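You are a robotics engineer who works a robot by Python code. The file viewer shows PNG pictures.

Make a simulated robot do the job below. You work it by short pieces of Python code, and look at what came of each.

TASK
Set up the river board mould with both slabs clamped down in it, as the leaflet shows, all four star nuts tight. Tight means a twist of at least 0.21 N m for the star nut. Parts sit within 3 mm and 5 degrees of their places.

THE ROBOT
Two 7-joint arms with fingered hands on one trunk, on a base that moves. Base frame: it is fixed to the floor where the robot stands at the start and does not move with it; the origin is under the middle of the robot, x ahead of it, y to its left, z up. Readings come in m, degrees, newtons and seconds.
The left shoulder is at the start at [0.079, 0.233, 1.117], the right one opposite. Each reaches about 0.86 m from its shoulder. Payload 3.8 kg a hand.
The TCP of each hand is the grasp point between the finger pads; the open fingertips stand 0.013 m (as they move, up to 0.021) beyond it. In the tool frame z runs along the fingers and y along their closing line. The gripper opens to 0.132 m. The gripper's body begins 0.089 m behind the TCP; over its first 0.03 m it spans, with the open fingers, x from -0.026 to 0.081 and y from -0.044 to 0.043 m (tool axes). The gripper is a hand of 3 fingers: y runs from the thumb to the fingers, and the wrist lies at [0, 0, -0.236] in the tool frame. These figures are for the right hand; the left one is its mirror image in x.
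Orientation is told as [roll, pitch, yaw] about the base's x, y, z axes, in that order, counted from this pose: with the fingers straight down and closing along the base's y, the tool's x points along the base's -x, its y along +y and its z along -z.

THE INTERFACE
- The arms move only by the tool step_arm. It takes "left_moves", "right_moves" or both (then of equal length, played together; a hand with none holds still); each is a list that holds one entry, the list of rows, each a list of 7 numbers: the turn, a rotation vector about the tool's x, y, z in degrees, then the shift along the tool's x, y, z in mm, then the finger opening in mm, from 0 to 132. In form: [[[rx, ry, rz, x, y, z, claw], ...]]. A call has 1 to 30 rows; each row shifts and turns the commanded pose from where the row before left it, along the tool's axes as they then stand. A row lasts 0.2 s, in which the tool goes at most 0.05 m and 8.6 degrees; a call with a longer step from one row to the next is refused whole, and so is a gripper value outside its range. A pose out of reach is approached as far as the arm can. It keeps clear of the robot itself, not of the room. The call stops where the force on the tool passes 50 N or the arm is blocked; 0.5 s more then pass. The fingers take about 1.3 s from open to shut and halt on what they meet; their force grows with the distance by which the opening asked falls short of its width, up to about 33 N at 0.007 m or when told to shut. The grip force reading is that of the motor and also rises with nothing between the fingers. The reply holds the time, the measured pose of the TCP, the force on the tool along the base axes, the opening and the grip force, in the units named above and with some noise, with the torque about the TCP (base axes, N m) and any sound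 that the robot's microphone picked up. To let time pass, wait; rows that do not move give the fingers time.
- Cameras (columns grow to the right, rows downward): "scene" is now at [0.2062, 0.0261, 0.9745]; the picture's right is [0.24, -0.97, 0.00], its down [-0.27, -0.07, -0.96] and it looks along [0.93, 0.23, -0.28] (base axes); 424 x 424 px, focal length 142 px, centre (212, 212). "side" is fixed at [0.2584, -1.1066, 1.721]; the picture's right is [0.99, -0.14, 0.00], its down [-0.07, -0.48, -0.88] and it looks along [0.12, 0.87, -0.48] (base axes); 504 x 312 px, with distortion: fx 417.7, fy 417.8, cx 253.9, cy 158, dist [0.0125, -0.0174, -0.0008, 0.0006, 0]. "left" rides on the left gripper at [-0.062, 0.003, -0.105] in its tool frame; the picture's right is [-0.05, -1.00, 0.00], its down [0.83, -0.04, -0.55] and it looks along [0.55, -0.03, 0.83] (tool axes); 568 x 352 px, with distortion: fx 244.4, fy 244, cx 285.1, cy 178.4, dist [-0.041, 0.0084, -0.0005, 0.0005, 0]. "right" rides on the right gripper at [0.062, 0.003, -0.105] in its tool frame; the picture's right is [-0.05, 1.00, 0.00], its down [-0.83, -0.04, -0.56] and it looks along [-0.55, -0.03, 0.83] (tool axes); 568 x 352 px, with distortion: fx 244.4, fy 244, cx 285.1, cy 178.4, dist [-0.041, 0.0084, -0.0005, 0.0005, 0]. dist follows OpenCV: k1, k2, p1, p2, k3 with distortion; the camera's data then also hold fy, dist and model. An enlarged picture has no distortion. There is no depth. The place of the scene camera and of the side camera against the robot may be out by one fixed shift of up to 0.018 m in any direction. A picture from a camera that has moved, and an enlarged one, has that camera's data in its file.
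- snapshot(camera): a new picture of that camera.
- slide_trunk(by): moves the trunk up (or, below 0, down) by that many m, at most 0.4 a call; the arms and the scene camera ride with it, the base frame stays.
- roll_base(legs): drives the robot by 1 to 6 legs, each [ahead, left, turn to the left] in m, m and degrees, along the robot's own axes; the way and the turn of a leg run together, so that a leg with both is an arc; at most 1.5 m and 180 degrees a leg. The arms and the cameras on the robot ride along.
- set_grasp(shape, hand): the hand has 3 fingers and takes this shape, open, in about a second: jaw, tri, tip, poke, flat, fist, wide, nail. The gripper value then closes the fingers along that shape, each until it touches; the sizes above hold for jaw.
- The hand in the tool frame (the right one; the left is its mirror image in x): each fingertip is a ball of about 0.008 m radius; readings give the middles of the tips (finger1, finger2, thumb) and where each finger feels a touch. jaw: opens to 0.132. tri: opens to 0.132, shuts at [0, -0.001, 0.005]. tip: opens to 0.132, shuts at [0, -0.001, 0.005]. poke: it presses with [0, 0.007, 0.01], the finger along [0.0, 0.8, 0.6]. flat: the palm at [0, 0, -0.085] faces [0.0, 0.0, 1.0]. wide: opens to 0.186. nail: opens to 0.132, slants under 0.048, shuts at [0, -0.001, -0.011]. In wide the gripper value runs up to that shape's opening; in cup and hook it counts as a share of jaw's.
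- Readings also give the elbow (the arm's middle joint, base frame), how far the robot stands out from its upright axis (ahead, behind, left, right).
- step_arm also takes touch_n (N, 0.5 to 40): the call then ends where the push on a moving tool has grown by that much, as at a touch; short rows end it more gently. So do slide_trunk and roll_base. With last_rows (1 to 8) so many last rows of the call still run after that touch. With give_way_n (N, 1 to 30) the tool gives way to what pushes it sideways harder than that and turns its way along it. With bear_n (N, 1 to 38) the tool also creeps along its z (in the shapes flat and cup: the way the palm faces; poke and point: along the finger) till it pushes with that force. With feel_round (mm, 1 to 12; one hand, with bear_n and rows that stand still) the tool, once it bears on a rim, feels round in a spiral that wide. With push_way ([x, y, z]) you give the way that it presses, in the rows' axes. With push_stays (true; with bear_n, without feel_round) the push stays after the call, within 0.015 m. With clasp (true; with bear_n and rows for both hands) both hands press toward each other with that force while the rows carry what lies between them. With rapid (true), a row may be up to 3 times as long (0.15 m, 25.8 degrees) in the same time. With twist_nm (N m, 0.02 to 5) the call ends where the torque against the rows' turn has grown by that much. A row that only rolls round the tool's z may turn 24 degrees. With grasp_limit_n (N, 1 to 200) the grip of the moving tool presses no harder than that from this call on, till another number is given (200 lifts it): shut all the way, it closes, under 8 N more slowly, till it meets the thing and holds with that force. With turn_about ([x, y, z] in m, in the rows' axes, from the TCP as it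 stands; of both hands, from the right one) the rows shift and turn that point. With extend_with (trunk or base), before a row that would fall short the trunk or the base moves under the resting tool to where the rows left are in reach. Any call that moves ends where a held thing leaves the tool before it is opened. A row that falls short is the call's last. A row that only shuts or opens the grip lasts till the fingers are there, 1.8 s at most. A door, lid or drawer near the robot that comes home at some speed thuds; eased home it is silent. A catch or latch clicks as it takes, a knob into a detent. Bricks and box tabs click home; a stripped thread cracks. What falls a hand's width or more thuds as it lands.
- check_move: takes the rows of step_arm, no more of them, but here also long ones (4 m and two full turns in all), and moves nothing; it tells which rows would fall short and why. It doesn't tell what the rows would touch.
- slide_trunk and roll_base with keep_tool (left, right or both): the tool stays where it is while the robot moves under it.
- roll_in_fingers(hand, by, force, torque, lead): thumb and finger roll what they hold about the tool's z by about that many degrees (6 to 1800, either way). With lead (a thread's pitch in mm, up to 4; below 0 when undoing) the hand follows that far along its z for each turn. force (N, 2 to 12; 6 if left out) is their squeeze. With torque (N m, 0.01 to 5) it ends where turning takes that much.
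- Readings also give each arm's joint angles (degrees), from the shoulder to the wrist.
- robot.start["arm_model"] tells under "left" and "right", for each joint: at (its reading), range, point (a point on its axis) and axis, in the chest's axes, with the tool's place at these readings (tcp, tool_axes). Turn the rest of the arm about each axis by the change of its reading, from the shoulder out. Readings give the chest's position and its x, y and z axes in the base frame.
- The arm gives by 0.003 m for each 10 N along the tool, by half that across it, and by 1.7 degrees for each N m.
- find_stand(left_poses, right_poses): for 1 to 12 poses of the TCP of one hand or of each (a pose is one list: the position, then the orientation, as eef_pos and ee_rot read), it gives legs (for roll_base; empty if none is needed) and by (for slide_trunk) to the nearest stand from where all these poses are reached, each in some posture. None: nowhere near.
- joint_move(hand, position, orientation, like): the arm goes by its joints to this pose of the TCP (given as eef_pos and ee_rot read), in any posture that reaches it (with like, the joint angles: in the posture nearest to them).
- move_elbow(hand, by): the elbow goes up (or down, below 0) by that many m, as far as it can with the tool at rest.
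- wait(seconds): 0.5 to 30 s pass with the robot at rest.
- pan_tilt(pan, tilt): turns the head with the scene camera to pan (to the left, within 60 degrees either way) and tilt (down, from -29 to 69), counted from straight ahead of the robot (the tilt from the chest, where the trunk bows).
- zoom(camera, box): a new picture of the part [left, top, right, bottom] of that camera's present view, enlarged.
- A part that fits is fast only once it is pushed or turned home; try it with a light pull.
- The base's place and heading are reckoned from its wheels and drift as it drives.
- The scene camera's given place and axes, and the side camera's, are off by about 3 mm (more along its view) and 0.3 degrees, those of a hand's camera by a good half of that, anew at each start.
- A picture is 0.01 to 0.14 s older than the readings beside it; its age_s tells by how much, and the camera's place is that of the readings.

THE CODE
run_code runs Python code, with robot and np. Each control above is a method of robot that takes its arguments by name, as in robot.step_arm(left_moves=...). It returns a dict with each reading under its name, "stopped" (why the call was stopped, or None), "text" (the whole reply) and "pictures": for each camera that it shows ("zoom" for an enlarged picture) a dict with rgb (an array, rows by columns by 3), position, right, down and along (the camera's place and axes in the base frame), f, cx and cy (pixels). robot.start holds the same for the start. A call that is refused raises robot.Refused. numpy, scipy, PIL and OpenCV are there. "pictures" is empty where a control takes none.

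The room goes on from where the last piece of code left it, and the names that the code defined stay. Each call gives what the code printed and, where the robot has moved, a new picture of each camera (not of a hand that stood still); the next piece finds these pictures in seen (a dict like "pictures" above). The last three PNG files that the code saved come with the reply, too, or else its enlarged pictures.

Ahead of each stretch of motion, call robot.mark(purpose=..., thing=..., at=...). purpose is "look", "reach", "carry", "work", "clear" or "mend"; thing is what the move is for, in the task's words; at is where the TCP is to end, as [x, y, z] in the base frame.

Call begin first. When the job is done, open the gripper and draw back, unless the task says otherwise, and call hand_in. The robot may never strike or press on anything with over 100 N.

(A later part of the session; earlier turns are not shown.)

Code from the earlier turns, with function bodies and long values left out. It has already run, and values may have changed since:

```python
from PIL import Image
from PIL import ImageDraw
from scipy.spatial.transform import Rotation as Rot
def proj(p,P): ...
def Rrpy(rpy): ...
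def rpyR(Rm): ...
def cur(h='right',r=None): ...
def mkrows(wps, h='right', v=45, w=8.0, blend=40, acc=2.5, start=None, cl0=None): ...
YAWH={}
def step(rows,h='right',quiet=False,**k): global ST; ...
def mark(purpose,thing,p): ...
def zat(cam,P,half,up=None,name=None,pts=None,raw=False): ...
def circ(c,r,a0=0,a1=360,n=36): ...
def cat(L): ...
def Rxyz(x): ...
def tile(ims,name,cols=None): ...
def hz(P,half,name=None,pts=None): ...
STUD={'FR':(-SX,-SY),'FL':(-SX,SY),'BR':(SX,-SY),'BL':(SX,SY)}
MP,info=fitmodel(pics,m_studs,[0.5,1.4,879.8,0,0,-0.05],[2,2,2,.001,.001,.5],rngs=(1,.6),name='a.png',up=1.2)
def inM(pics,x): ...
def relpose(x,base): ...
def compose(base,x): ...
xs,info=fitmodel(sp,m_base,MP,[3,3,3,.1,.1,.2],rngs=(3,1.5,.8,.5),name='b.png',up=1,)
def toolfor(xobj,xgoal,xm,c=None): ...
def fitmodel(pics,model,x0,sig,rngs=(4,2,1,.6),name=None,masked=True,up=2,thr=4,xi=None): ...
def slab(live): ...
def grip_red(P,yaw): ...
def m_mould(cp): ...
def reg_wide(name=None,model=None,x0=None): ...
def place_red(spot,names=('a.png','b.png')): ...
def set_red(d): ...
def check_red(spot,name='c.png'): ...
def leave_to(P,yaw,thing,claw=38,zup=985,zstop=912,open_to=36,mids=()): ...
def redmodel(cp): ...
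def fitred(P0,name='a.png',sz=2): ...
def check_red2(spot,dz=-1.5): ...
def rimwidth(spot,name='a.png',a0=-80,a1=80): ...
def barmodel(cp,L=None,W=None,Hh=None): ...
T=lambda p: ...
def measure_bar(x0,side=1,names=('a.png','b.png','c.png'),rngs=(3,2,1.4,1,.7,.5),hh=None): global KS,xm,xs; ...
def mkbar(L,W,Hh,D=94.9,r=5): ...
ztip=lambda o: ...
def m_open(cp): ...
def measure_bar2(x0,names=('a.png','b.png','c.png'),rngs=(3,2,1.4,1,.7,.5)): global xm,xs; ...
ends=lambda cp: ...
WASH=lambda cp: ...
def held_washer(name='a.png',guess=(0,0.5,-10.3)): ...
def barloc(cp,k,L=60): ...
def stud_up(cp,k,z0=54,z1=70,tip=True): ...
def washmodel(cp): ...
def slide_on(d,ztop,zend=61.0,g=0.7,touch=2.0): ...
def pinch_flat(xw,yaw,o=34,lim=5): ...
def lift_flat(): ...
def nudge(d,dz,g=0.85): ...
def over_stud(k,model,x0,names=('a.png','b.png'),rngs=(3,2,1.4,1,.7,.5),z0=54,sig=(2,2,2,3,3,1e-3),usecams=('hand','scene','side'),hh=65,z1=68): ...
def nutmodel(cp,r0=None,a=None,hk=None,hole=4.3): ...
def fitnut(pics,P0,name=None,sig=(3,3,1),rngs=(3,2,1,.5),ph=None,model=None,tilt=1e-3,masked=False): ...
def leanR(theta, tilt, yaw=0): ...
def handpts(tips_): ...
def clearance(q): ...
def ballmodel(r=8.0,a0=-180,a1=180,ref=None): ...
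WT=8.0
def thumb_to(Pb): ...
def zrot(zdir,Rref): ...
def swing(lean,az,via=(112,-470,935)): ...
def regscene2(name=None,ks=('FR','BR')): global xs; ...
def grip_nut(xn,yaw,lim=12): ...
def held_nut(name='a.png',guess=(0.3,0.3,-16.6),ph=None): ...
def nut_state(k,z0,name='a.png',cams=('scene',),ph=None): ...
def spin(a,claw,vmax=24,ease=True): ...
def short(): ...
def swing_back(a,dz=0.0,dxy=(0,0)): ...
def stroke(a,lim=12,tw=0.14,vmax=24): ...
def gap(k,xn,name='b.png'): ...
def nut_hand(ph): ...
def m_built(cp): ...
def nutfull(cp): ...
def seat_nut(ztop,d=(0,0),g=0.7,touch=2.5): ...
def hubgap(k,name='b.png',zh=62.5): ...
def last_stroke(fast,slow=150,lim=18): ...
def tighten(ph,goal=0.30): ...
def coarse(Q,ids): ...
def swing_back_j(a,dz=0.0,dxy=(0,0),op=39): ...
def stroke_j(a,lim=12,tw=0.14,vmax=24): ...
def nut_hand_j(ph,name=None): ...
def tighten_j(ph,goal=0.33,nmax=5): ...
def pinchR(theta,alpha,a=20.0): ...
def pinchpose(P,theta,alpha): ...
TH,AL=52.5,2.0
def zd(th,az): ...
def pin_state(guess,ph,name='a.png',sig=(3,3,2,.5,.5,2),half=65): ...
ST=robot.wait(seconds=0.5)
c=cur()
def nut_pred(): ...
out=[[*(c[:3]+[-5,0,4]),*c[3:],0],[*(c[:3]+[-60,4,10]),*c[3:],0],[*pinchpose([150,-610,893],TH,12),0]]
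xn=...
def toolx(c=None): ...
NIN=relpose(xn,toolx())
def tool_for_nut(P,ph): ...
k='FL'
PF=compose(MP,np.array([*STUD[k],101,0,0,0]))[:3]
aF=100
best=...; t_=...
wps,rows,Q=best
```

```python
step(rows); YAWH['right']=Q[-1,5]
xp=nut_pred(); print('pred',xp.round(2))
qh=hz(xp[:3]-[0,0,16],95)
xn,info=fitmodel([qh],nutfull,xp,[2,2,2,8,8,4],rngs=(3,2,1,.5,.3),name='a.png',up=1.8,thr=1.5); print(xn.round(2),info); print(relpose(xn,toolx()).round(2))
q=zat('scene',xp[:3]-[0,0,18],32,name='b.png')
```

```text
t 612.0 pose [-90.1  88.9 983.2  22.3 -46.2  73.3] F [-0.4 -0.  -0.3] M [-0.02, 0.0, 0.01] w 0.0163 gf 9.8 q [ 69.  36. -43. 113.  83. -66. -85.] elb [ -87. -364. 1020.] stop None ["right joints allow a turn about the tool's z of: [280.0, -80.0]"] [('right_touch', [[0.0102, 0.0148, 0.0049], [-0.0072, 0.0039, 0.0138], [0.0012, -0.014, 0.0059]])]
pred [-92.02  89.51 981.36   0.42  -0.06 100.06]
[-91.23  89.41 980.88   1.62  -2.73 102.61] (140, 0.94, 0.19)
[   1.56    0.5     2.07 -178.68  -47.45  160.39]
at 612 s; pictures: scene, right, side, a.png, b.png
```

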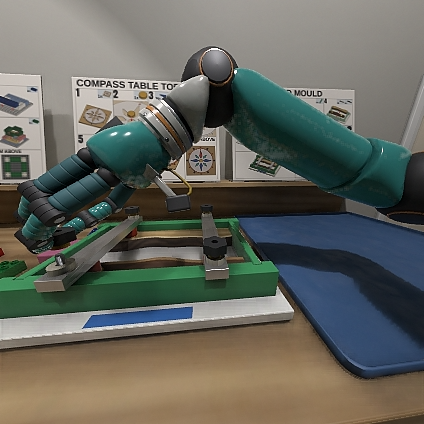

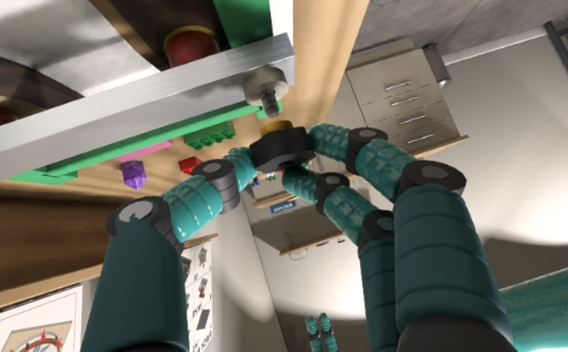

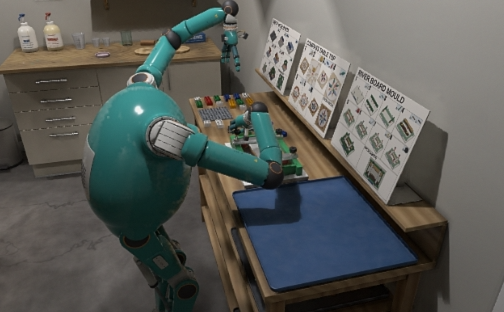

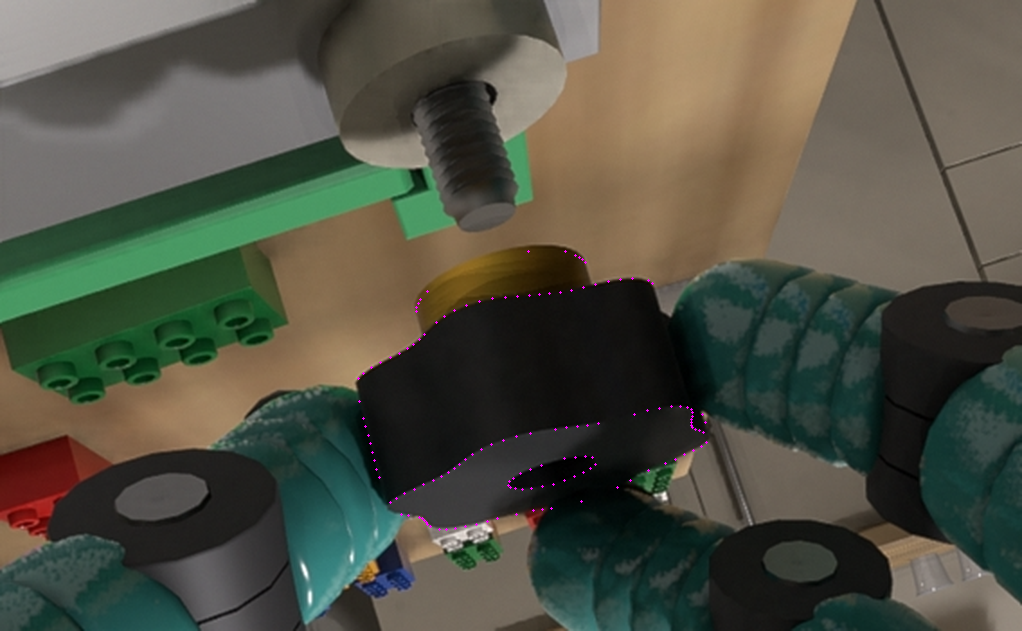

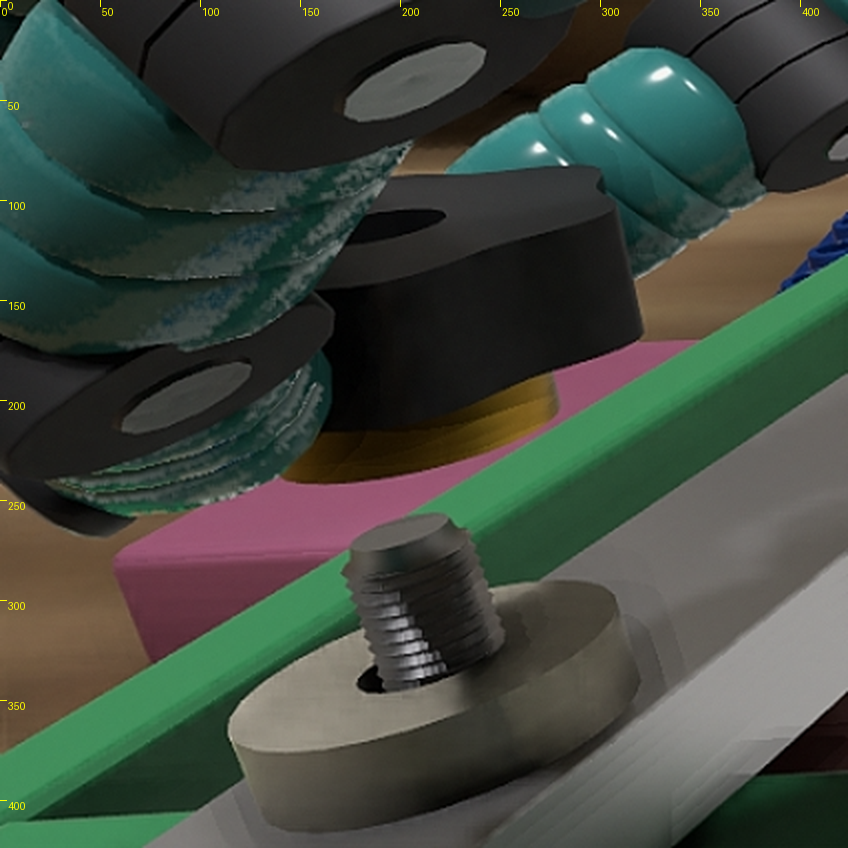

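```python
def studm(cp,rt=2.9,rs=3.95):
    n=np.array([-cp[1],cp[0],0])/np.hypot(cp[0],cp[1])
    return cat([circ([0,0,0],rt,n=24)])
def rel_meas(xn_guess,names=('a.png','b.png')):
    Ps=compose(MP,np.array([*STUD['FL'],73.7,0,0,0]))[:3]
    ctr=(np.array(xn_guess[:3])+Ps-[0,0,20])/2
    qh=hz(ctr,100); qs=zat('scene',ctr,34); qsM=inM([qs],xs)
    def wm(cp):
        a=np.degrees(np.arctan2(cp[1],cp[0])); return cat([circ([0,0,0],12,a-110,a+110,n=50),circ([0,0,-WT],12,a-70,a+70,n=30)])
    xw,iw=fitmodel(qsM,wm,[*STUD['FL'],61.4,0,0,0],[.7,.7,.3,1e-3,1e-3,1e-3],rngs=(1.5,1,.6,.4),thr=2); print('washer scene',xw[:3].round(2),iw)
    xwh,iwh=fitmodel([qh],wm,[*compose(MP,xw)[:3]+[2,0,1],0,0,0],[3,3,3,1e-3,1e-3,1e-3],rngs=(4,3,2,1,.6,.4),thr=2,name=names[1],up=1.5); print('washer hand',xwh[:3].round(2),iwh)
    xmh=MP.copy(); xmh[:3]+=xwh[:3]-compose(MP,xw)[:3]; print('hand offset',(xmh-MP)[:3].round(2))
    qhM=inM([qh],xmh); x0=relpose(np.array(xn_guess,float),xmh)
    xa,ia=fitmodel(qhM,nutfull,x0,[2,2,2,6,6,4],rngs=(2,1,.5,.3),thr=1.5); print('hand only',xa.round(2),ia)
    xb,ib=fitmodel(qhM+qsM,nutfull,xa,[1.5,1.5,1.5,4,4,3],rngs=(1.5,1,.6,.4),thr=1.5,name=names[0],up=1.5); print('both',xb.round(2),ib)
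    bot=xb[:3]+Rxyz(xb)@[0,0,-18.5]; print('hub bottom',bot.round(2),'to go',(np.array(STUD['FL'])-bot[:2]).round(2), 'tilt vec',Rxyz(xb)[:,2].round(3))
    return xb,xmh,qhM,qsM
xb,xmh,qhM,qsM=rel_meas(xn)
pts=np.r_[circ([*STUD['FL'],73.7],2.9,n=12)[0],circ([*STUD['FL'],66],4,n=12)[0]]
ims=[]
for p in qhM+qsM:
    im=Image.fromarray(p['rgb']).resize((p['rgb'].shape[1]*2,p['rgb'].shape[0]*2),Image.LANCZOS); d_=ImageDraw.Draw(im)
    for u,v in proj(p,pts/1000)*2: d_.ellipse([u-1.5,v-1.5,u+1.5,v+1.5],fill=(255,0,255))
    uc=proj(p,pts.mean(0)/1000)[0]*2; ims.append(im.crop((int(uc[0]-200),int(uc[1]-200),int(uc[0]+200),int(uc[1]+200))))
tile(ims,'c.png')
```

```text
washer scene [-95.07  90.55  61.41] (77, 1.0, 0.16)
washer hand [-93.26  94.02 940.81] (69, 1.0, 0.16)
hand offset [ 1.15  1.97 -0.24]
hand only [-93.03  85.98 101.47   1.63  -2.76 102.91] (142, 0.93, 0.21)
both [-93.04  85.87 101.47   1.66  -2.71 102.54] (246, 0.86, 0.28)
hub bottom [-93.75  86.61  83.  ] to go [-1.2   3.24] tilt vec [ 0.039 -0.04   0.998]
at 612 s; pictures: b.png, a.png, c.png
```

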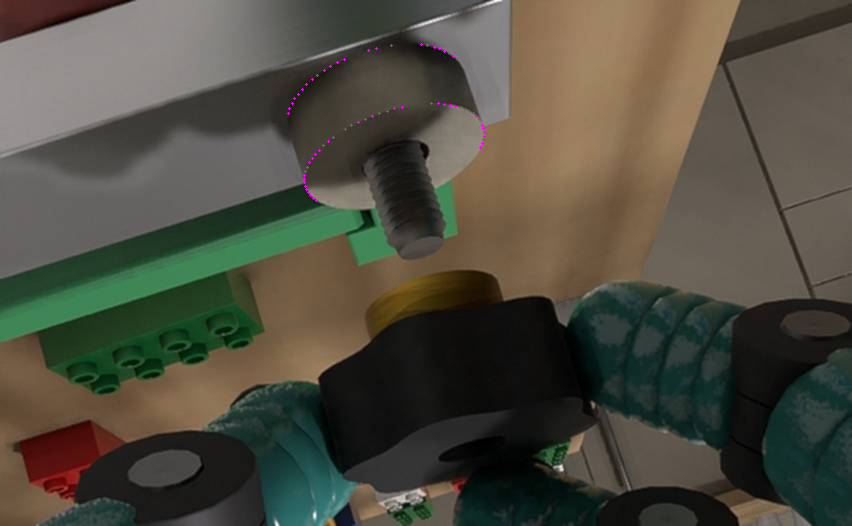

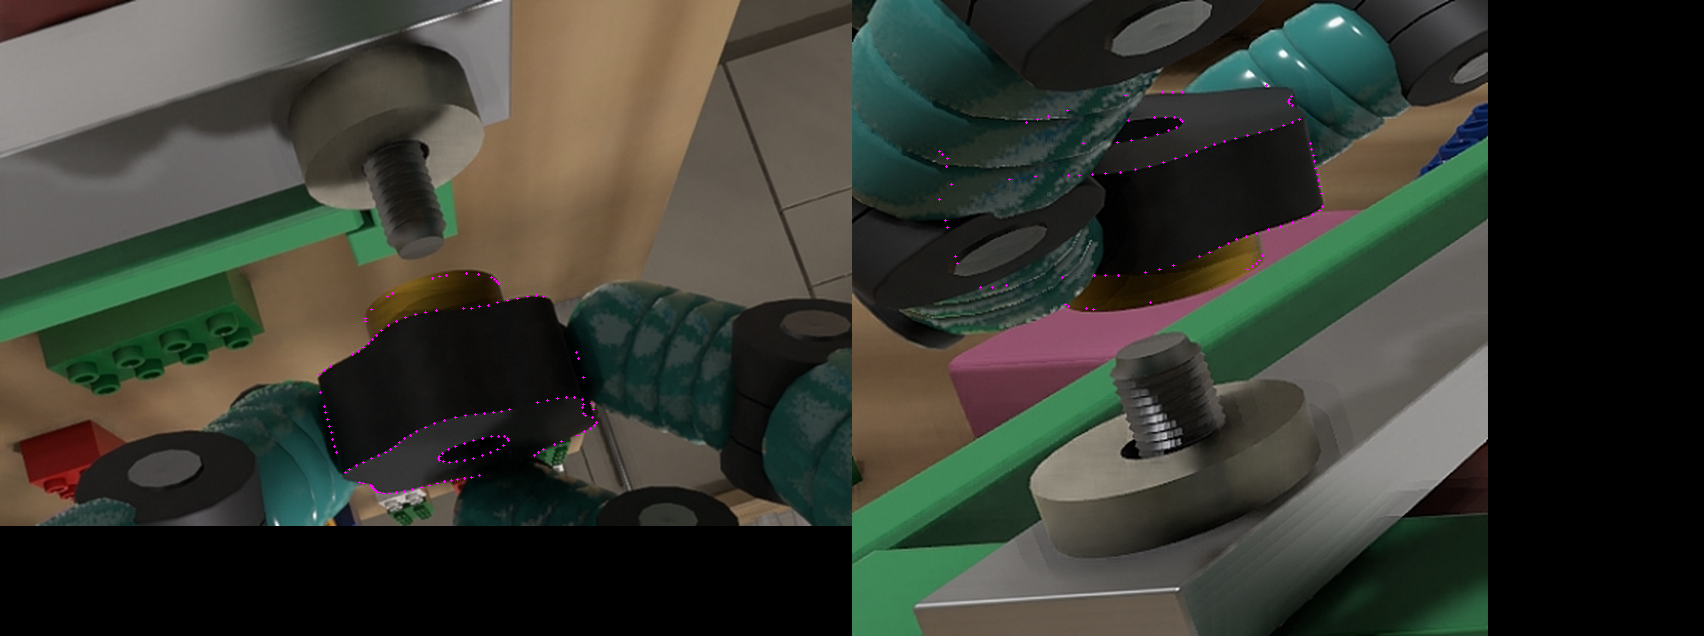

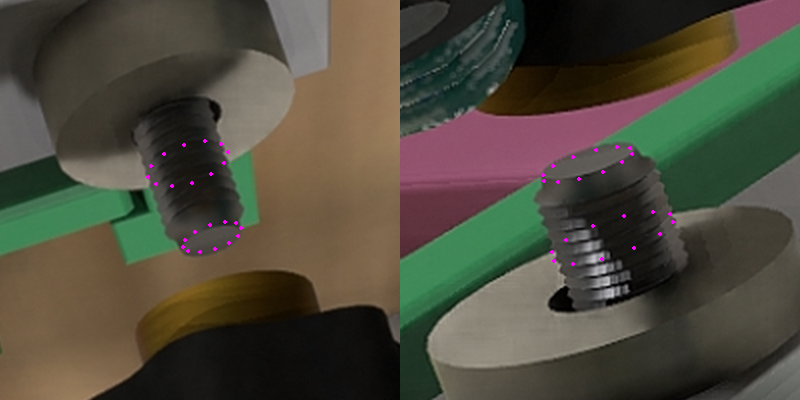

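```python
goal=np.array([*STUD['FL'],96.8,0,0,xb[5]]); c=cur(); t=toolfor(xb,goal,xmh); t[:2]=c[:2]+0.92*(t[:2]-c[:2]); print(c.round(1),t.round(1))
NIN=relpose(compose(xmh,xb),toolx())
rows,_=mkrows([t],v=2.5,w=1.5,acc=0); step(rows)
xb,xmh,qhM,qsM=rel_meas(nut_pred(),names=('a.png',None))
```

```text
[-90.1  88.9 983.2  22.3 -46.2  73.3] [-91.9  92.6 978.6  18.4 -44.6  76. ]
t 613.1 pose [-93.2  94.5 979.1  18.2 -44.6  76.1] F [-0.3  0.5 -0.4] M [0.02, -0.02, 0.02] w 0.0163 gf 9.9 q [ 71.  35. -45. 114.  80. -67. -83.] elb [ -86. -354. 1027.] stop None ["right joints allow a turn about the tool's z of: [280.0, -90.0]"] [('right_touch', [[0.0104, 0.0147, 0.0052], [-0.0076, 0.0043, 0.0129], [0.0014, -0.0148, 0.0061]])]
washer scene [-95.02  90.48  61.43] (72, 0.96, 0.15)
washer hand [-93.67  94.65 941.98] (73, 0.97, 0.21)
hand offset [0.69 2.66 0.91]
hand only [-95.61  90.69  96.16  -0.29   0.14 102.53] (139, 0.95, 0.19)
both [-95.62  90.77  96.12  -0.21   0.08 102.47] (252, 0.89, 0.28)
hub bottom [-95.55  90.76  77.62] to go [ 0.6  -0.91] tilt vec [-0.004  0.001  1.   ]
at 613 s; pictures: scene, right, side, a.png
```

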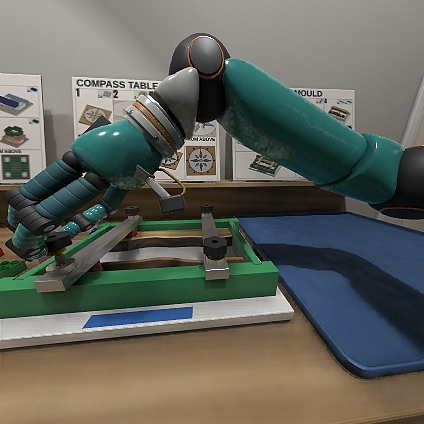

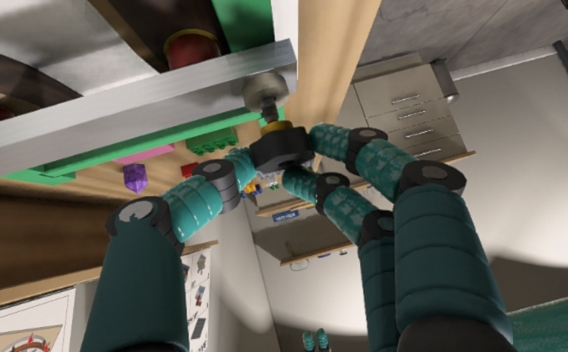

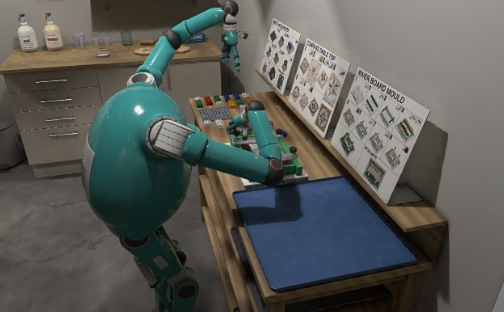

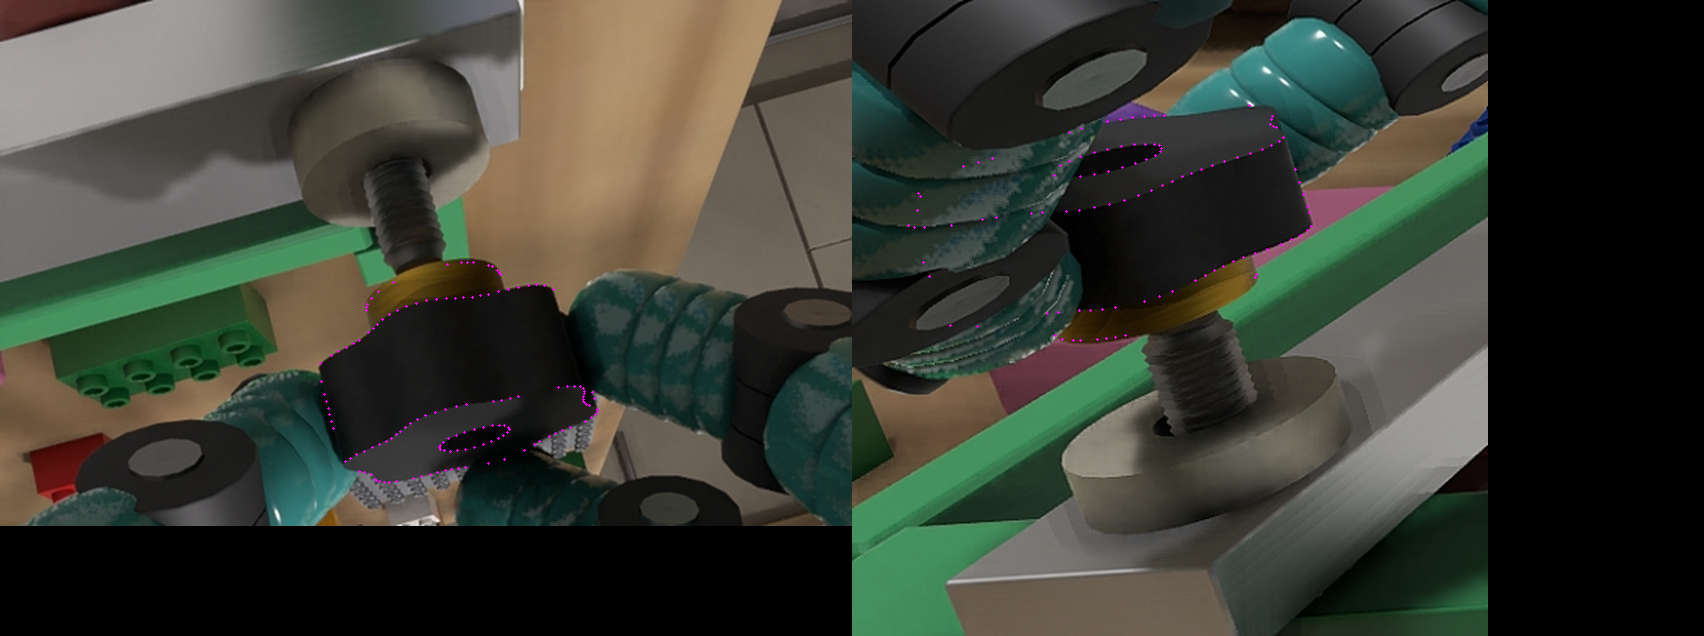

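```python
NIN=relpose(compose(xmh,xb),toolx())
c=cur(); t1=c+[0.7*0.6,0.7*-0.91,-1.8,0,0,0]; t2=t1.copy(); t2[2]=c[2]+83.5-xb[2]
r0,_=mkrows([t1],v=2,acc=0); r1,_=mkrows([t2],v=1.4,acc=0,start=t1)
step(r0+r1,touch_n=2.2)
xb,xmh,qhM,qsM=rel_meas(nut_pred(),names=('a.png',None))
```

```text
t 615.7 pose [-92.6  93.3 967.9  18.4 -44.6  76.1] F [-0.1  0.4  1. ] M [0.0, 0.04, 0.01] w 0.0161 gf 9.8 q [ 70.  35. -46. 113.  79. -66. -84.] elb [ -85. -357. 1022.] stop stopped in row 9 (right hand): the force on the tool changed by as much as was asked; the commanded pose now lies on the row's line, as far along as the tool got ["right joints allow a turn about the tool's z of: [280.0, -90.0]", "stopped in row 9 (right hand): the force on the tool changed by as much as was asked; the commanded pose now lies on the row's line, as far along as the tool got"] [('right_touch', [[0.0102, 0.015, 0.0051], [-0.0072, 0.0047, 0.0131], [0.0009, -0.0154, 0.0061]])]
washer scene [-95.02  90.55  61.44] (67, 0.97, 0.16)
washer hand [-94.01  94.28 941.51] (70, 0.94, 0.18)
hand offset [0.36 2.22 0.44]
hand only [-94.72  89.69  85.45  -0.14  -0.   102.9 ] (130, 0.95, 0.17)
both [-94.74  89.77  85.42  -0.27  -0.05 102.67] (229, 0.9, 0.22)
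hub bottom [-94.66  89.8   66.92] to go [-0.29  0.05] tilt vec [-0.004 -0.002  1.   ]
at 616 s; pictures: scene, right, side, a.png
```

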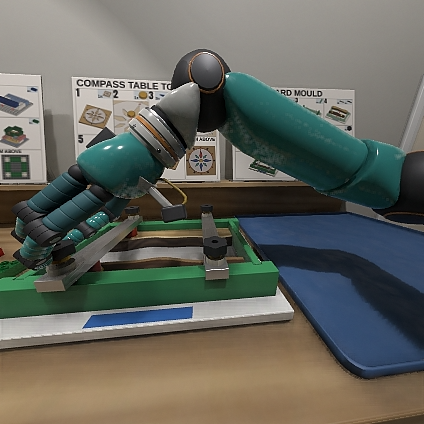

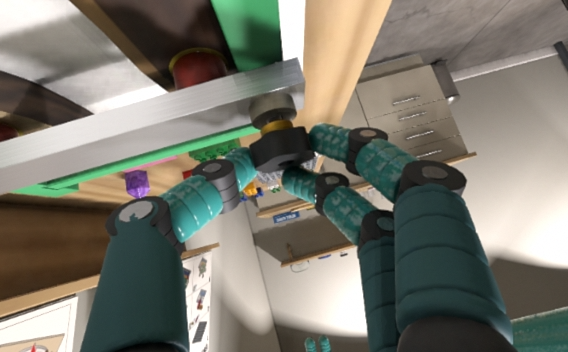

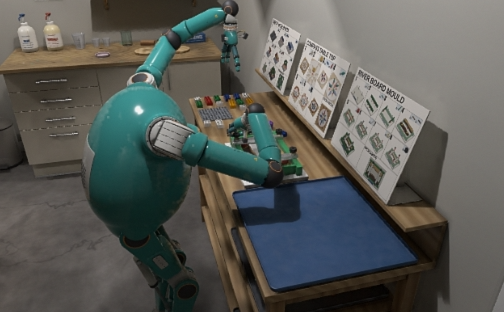

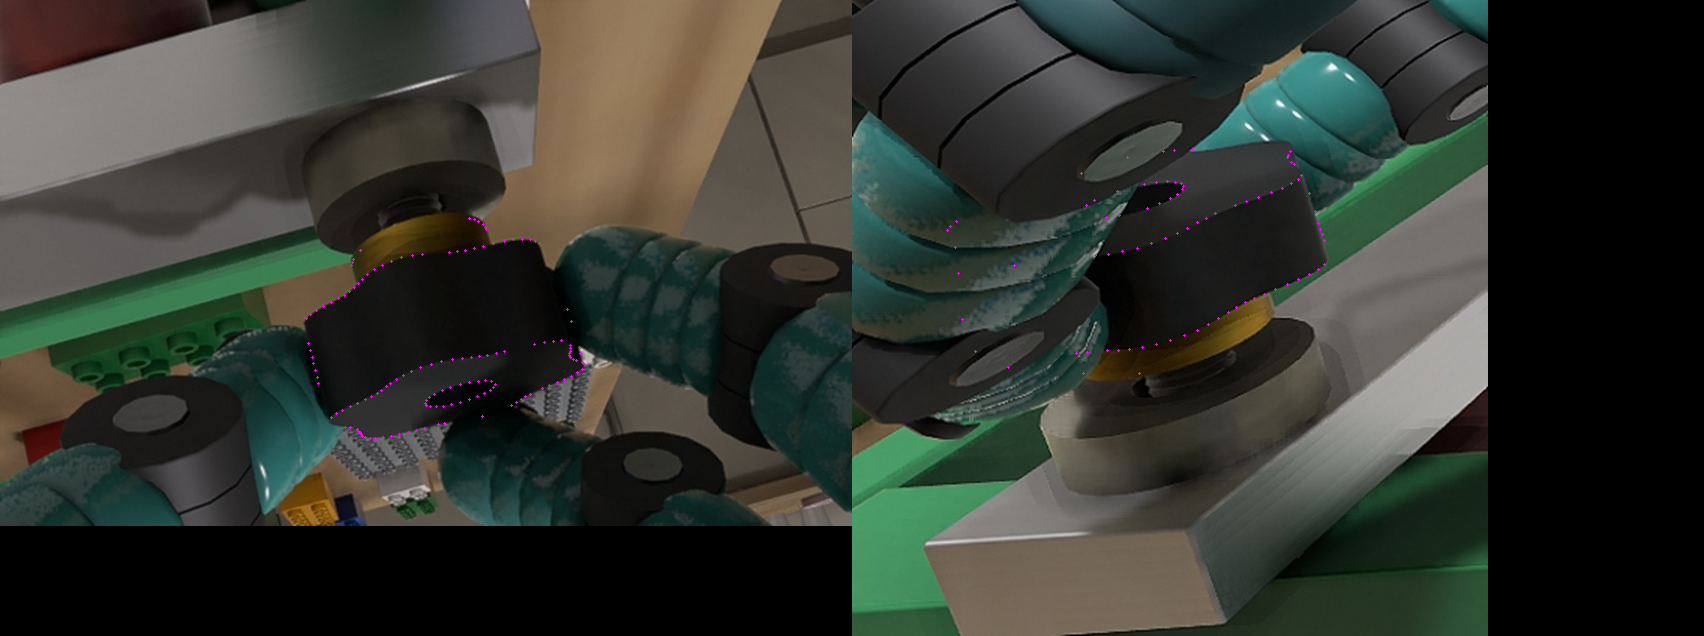

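```python
Pn=compose(xmh,np.r_[STUD['FL'],xb[2],0,0,0])[:3]; Y0=xb[5]-90+120; tU=Pn-Rrpy([0,0,Y0])@np.array([0.3,1.2,-3.2]); print(tU,Y0)
c=cur(); YAWH['right']=c[5]
mid=(c+np.r_[tU,0,0,Y0])/2; mid[2]+=2
wps=[[*mid,52],[*tU,0,0,Y0,44]]
rows,Q=mkrows(wps,v=10,w=7.5,blend=3,acc=2,cl0=52)
t_=robot.check_move(right_moves=[rows+[[0,0,51,0,0,0,0]]*6])['text']; print(len(rows),t_[:300])
if t_.startswith('every'):
    mark("reach","star nut",tU)
    step([[0,0,0,0,0,0,52]],quiet=True); short()
    step(rows); YAWH['right']=Y0
    x1,info,off=nut_hand_j(xb[5]+120,'a.png'); print(x1.round(2),info,off,(x1[5]-cur()[5]-90+30)%60-30)
    xs1=nut_state('FL',85.4,name='b.png')
```

```text
[-93.2653  94.6137 962.2903] 132.6728711558091
12 every row is in reach
right fingertips at the last pose, as now bent (base frame): [[0.415, 0.487, 0.957], [0.388, 0.494, 0.957], [0.393, 0.524, 0.958]]
t 617.1 pose [-92.7  93.3 967.8  18.2 -44.6  76.2] F [ 0.1 -0.1  0.7] M [-0.01, 0.0, 0.01] w 0.0521 gf 0.0 q [70, 35, -46, 113, 79, -66, -84] stop None []
t 620.0 pose [-93.2  94.9 961.6   0.    0.1 132.5] F [-0.4  0.6  0.1] M [0.04, 0.0, 0.02] w 0.0454 gf 0.1 q [ 102.   17.  -64.   89.   86.  -99. -122.] elb [ -65. -199. 1154.] stop None ["right joints allow a turn about the tool's z of: [290.0, -50.0]"] []
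[-93.45  93.65 965.4   -0.13   0.01 222.97] (153, 0.96, 0.19) [ 0.73  1.02 -3.8 ] 0.5040618880615853
FL nut [-94.73  89.86  85.27   0.     0.    42.21] (49, 0.8, 0.53)
at 620 s; pictures: scene, right, side, a.png, b.png
```

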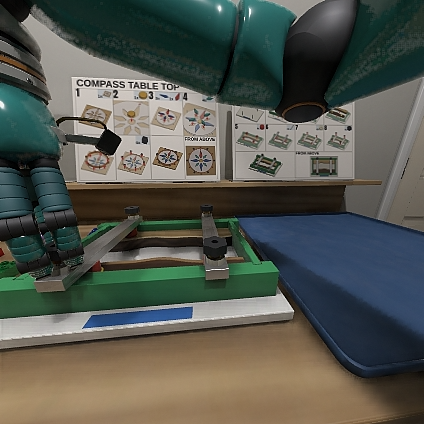

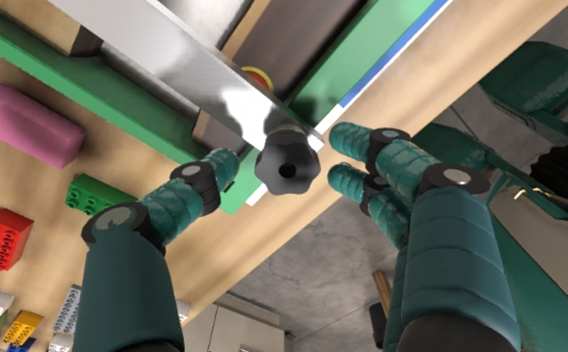

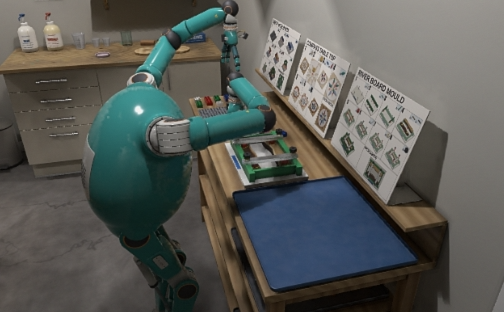

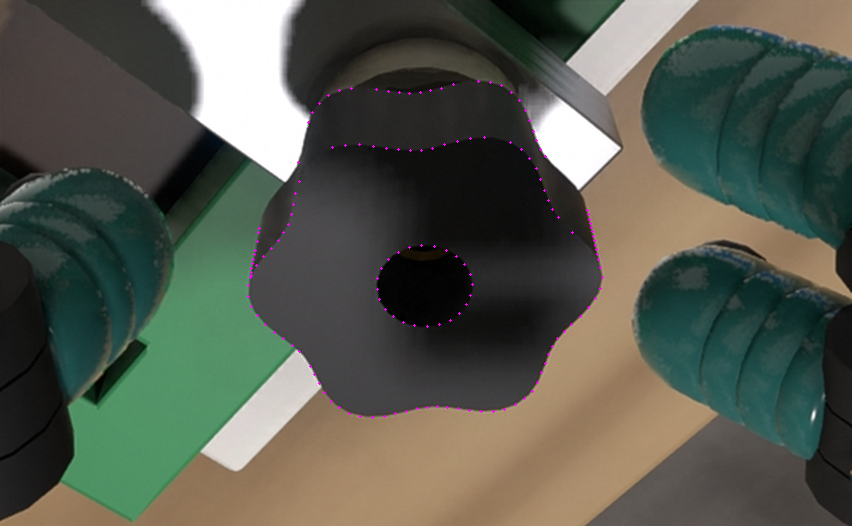

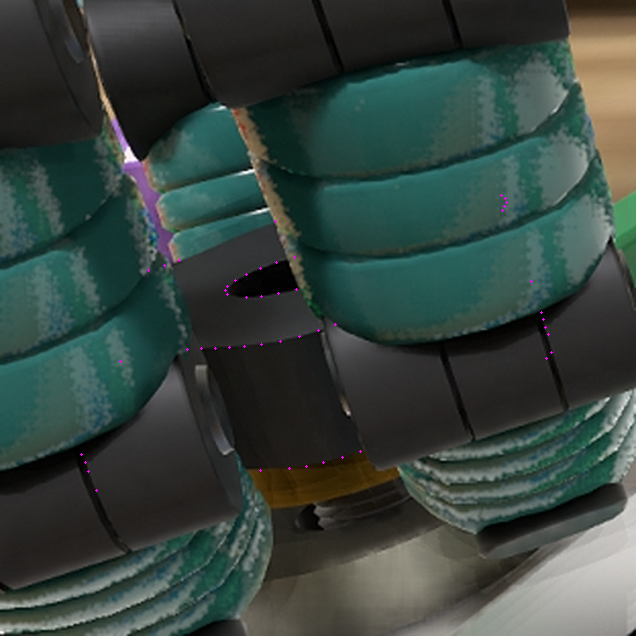

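```python
k='FL'; mark("work","star nut",cur()[:3]-[0,0,3])
TA=[0.0004,0.001,0.0]
step([[0,0,0,0,0,0,0]],quiet=True,grasp_limit_n=11)
step(spin(278,0),quiet=True,bear_n=3,twist_nm=0.14,turn_about=TA); short()
x1,info,off=nut_hand_j(cur()[5]+95); rel=(x1[5]-cur()[5]-90+30)%60-30; print('   rel',round(rel,1),off,info)
xs1=nut_state(k,84.4,name='a.png')
```

```text
t 625.2 pose [ -94.3   94.1  959.     0.2   -0.2 -145.9] F [-0.3 -2.   2.9] M [-0.02, 0.0, 0.01] w 0.0253 gf 10.9 q [89, 8, -48, 88, 69, -116, 153] stop None []
   rel 7.4 [ 0.55 -0.17 -5.33] (130, 0.95, 0.18)
FL nut [-94.43  90.08  84.2   -0.     0.    11.94] (130, 1.0, 0.17)
at 625 s; pictures: scene, right, side, a.png
```

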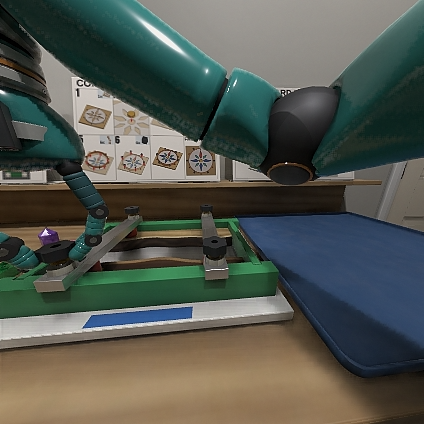

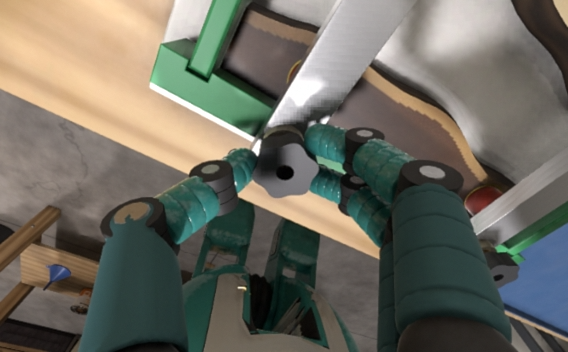

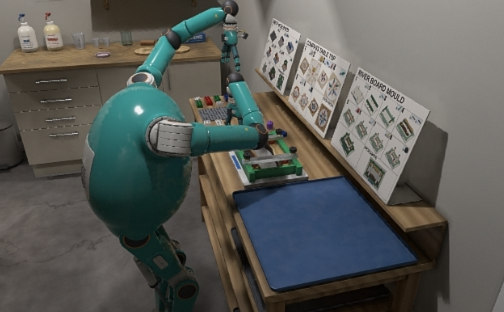

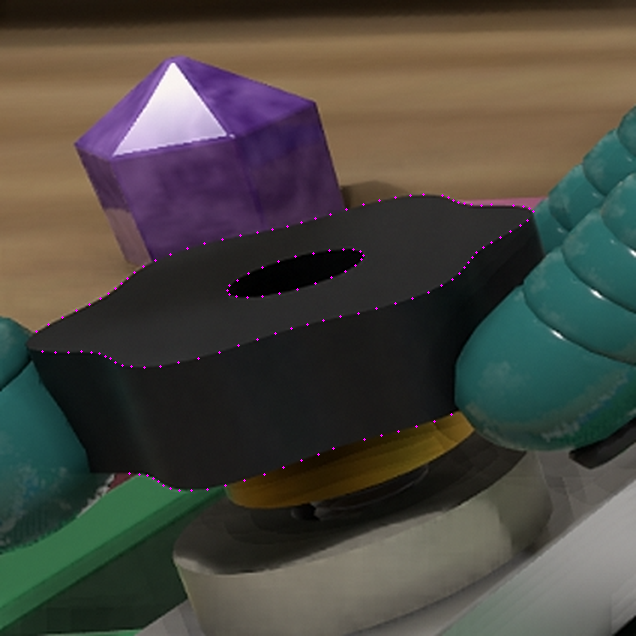

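```python
for i in range(3):
    swing_back_j(300+float(np.clip(rel,0,10)),dz=(-1.0 if i==0 else 0.0))
    if ST['stopped']: break
    stroke_j(307,lim=11)
    if ST['stopped']: break
    x1,info,off=nut_hand_j(cur()[5]+95); rel=(x1[5]-cur()[5]-90+30)%60-30; print('   rel',round(rel,1),off,info)
xs1=nut_state(k,81,name='a.png'); xw=hubgap(k)
```

```text
t 629.8 pose [-93.1  94.9 958.7   0.1   0.  162. ] F [ 0.3 -0.5 -0.6] M [0.01, 0.02, 0.01] w 0.0397 gf 0.1 q [104, 18, -68, 89, 89, -96, -151] stop None []
t 634.4 pose [ -94.7   95.3  958.4    0.3    0.2 -145.5] F [-1.3 -1.5 -0.4] M [0.03, -0.02, 0.04] w 0.0244 gf 10.8 q [101, 17, -63, 89, 85, -100, 157] stop None []
   rel 4.1 [-0.42  0.37 -5.51] (120, 0.95, 0.2)
t 638.7 pose [-94.4  96.2 958.3   0.1   0.2 159.3] F [-1.1  0.5 -0.5] M [0.0, -0.01, 0.01] w 0.0382 gf 0.0 q [104, 18, -67, 89, 88, -96, -148] stop None []
t 643.8 pose [ -95.5   95.1  958.6   -0.1   -0.1 -147.9] F [-0.7  0.4 -1.7] M [-0.02, 0.03, 0.02] w 0.0245 gf 11.0 q [101, 17, -64, 89, 85, -100, 159] stop None []
   rel 4.3 [-0.08  0.37 -3.93] (123, 0.97, 0.18)
t 648.7 pose [-93.   95.5 959.4  -0.1   0.2 156.4] F [0.1 0.7 0. ] M [-0.01, 0.01, -0.03] w 0.039 gf 0.0 q [104, 18, -67, 89, 88, -96, -145] stop None []
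t 653.4 pose [ -94.6   92.6  957.5    0.1   -0.1 -150.8] F [-0.5 -1.5  1. ] M [-0.01, 0.04, 0.04] w 0.023 gf 10.7 q [101, 17, -63, 89, 85, -100, 162] stop None []
   rel 4.8 [ 0.02  0.07 -3.43] (118, 0.95, 0.21)
FL nut [-94.49  90.    81.09  -0.     0.     3.99] (123, 0.97, 0.17)
washer [-95.05  90.38  61.54] (61, 0.89, 0.15)
at 653 s; pictures: scene, right, side, a.png, b.png
```

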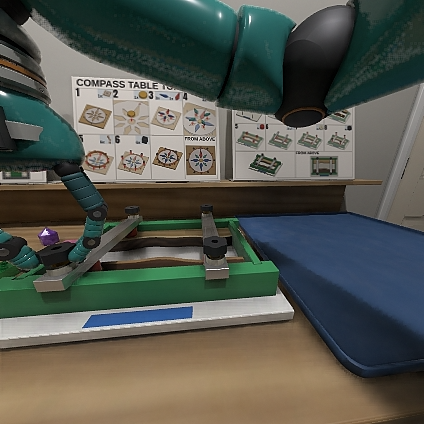

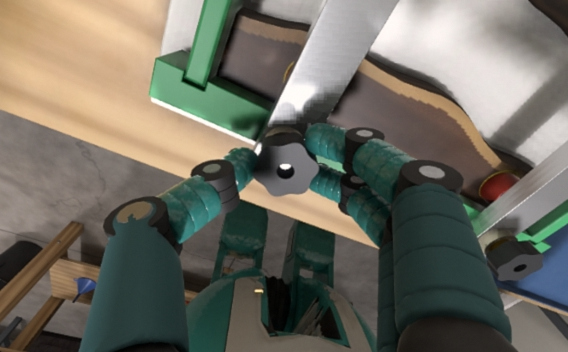

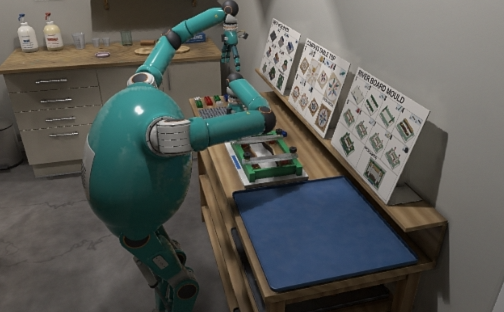

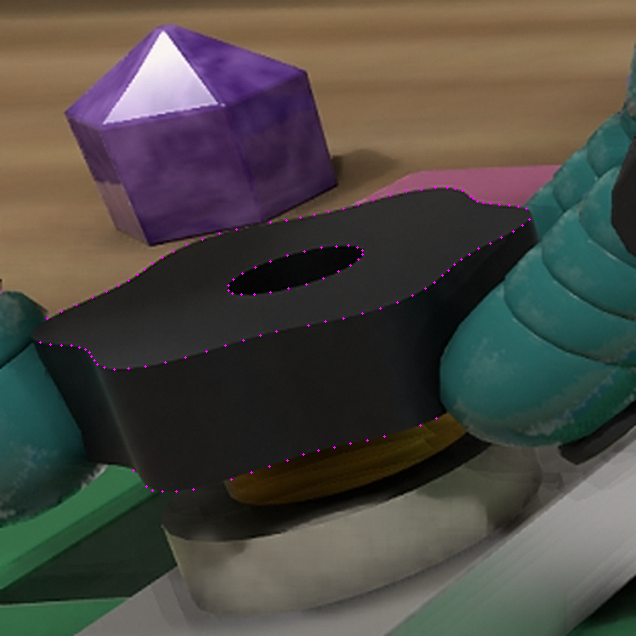

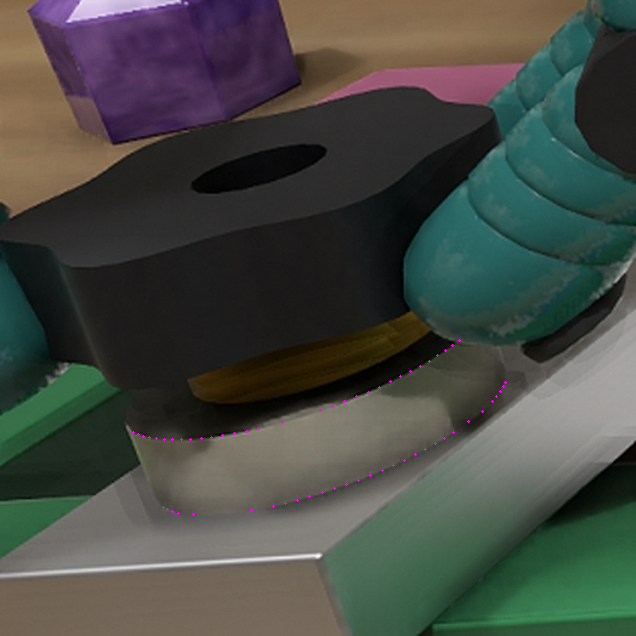

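```python
swing_back_j(305,dz=-0.6)
step([[0,0,0,0,0,0,0]],quiet=True,grasp_limit_n=18)
rows=spin(235,0); rows+=[[0,0,7,0,0,0,0]]*10
step(rows,quiet=True,twist_nm=0.13,turn_about=TA); short()
x1,info,off=nut_hand_j(cur()[5]+95); rel=(x1[5]-cur()[5]-90+30)%60-30; ph=x1[5]; print('   rel',round(rel,1),off,info)
xs1=nut_state(k,80.2,name='a.png'); xw=hubgap(k)
```

```text
t 657.9 pose [-92.7  94.4 959.2  -0.1   0.1 154.4] F [-0.3 -0.4  0.4] M [0.01, 0.0, -0.01] w 0.039 gf 0.1 q [104, 18, -68, 89, 88, -96, -143] stop None []
t 664.6 pose [ -93.9   96.8  958.9   -0.1    0.2 -150.9] F [ 1.3  2.7 -0.5] M [0.03, -0.03, 0.1] w 0.0235 gf 18.1 q [100, 17, -63, 89, 84, -100, 162] stop None []
   rel 4.3 [-0.54  0.69 -1.82] (118, 0.94, 0.23)
FL nut [-94.51  90.05  80.    -0.     0.     3.39] (119, 0.98, 0.17)
washer [-95.06  90.47  61.4 ] (67, 0.93, 0.3)
at 665 s; pictures: scene, side, a.png, b.png
```

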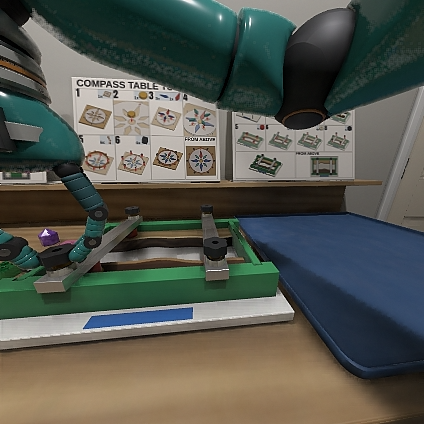

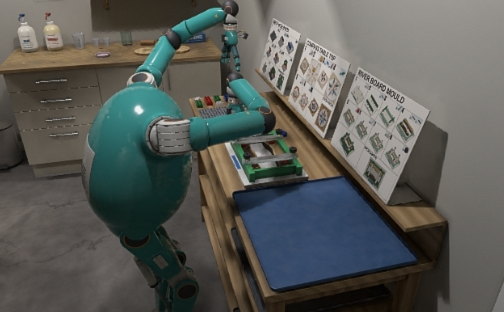

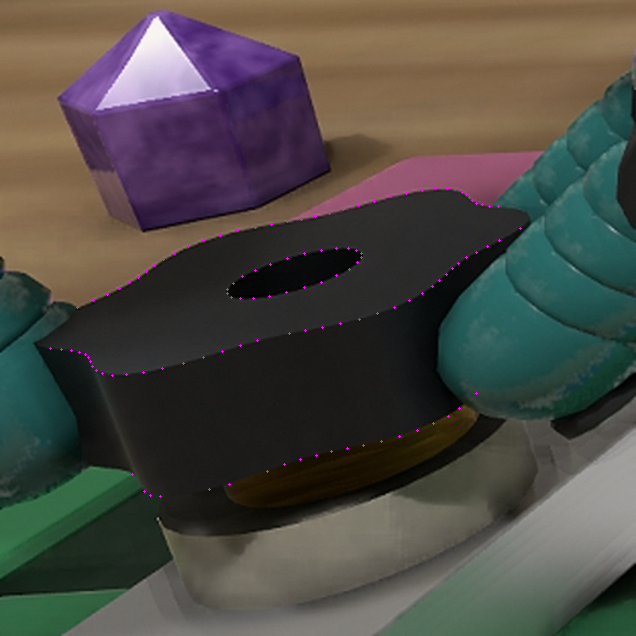

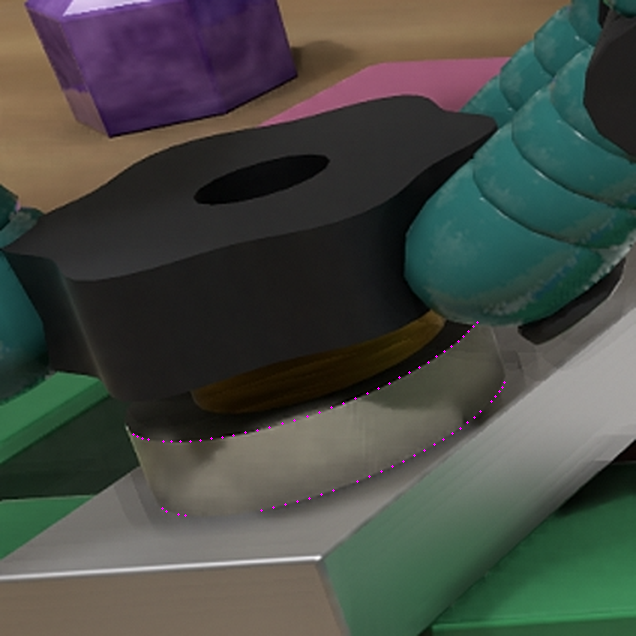

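```python
swing_back_j(124)
step([[0,0,0,0,0,0,0]],quiet=True,grasp_limit_n=200); short()
step([[0,0,3.5,0,0,0,0]]*11+[[0,0,0,0,0,0,0]],quiet=True,twist_nm=0.40,turn_about=TA); short()
x1,info,off=nut_hand_j(cur()[5]+102); ph=x1[5]; print('nut',ph,info,off,(x1[5]-cur()[5]-90+30)%60-30)
```

```text
t 668.1 pose [-93.1  93.8 960.3   0.    0.  -26.8] F [ 0.4 -0.1  0.3] M [-0.01, 0.0, -0.02] w 0.039 gf 0.0 q [102, 18, -66, 89, 87, -98, 38] stop None []
t 669.6 pose [-94.2  91.5 958.1   0.    0.  -26.8] F [-0.6 -1.1 -1. ] M [0.06, 0.01, 0.05] w 0.0237 gf 33.1 q [102, 18, -66, 90, 87, -98, 38] stop None []
t 672.1 pose [-94.2  92.9 959.6   0.1   0.2 -64.6] F [-2.9 -0.   0.6] M [-0.02, 0.03, 0.19] w 0.0233 gf 33.0 q [101, 18, -65, 90, 86, -98, 76] stop None []
nut 36.07600022393816 (107, 0.94, 0.24) [ 0.   -0.27 -1.4 ] 10.70777939399116
at 672 s; pictures: scene, right, side, 1930_zoom.png
```

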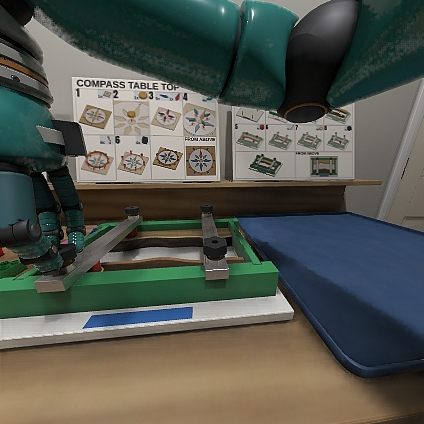

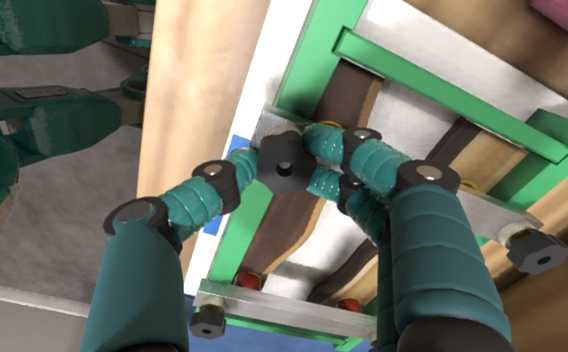

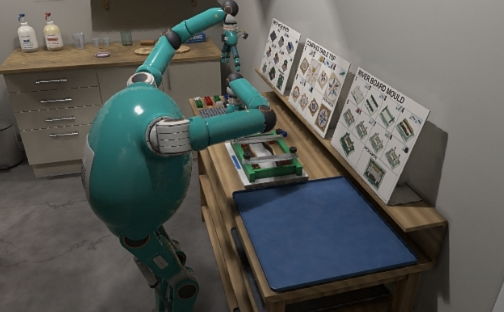

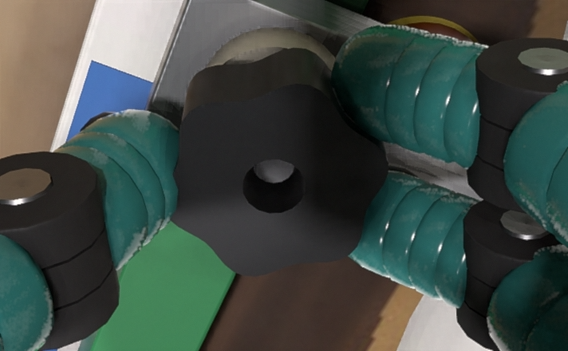

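```python
step([[0,0,3.3,0,0,0,0]]*10+[[0,0,0,0,0,0,0]],quiet=True,twist_nm=0.28,turn_about=TA); short()
x1,info,off=nut_hand_j(ph-28); ph=x1[5]; print('nut',ph,info,off,(x1[5]-cur()[5]-90+30)%60-30)
```

```text
t 675.6 pose [-94.6  95.2 959.1   0.1  -0.1 -97.7] F [-2.3  3.4  1.1] M [0.02, -0.03, 0.41] w 0.0233 gf 33.2 q [102, 17, -64, 89, 86, -99, 109] stop None []
nut 11.303527853179045 (102, 0.96, 0.19) [-0.95  0.14 -1.41] 19.035307023232022
at 676 s; pictures: scene, right, side, 1934_zoom.png
```

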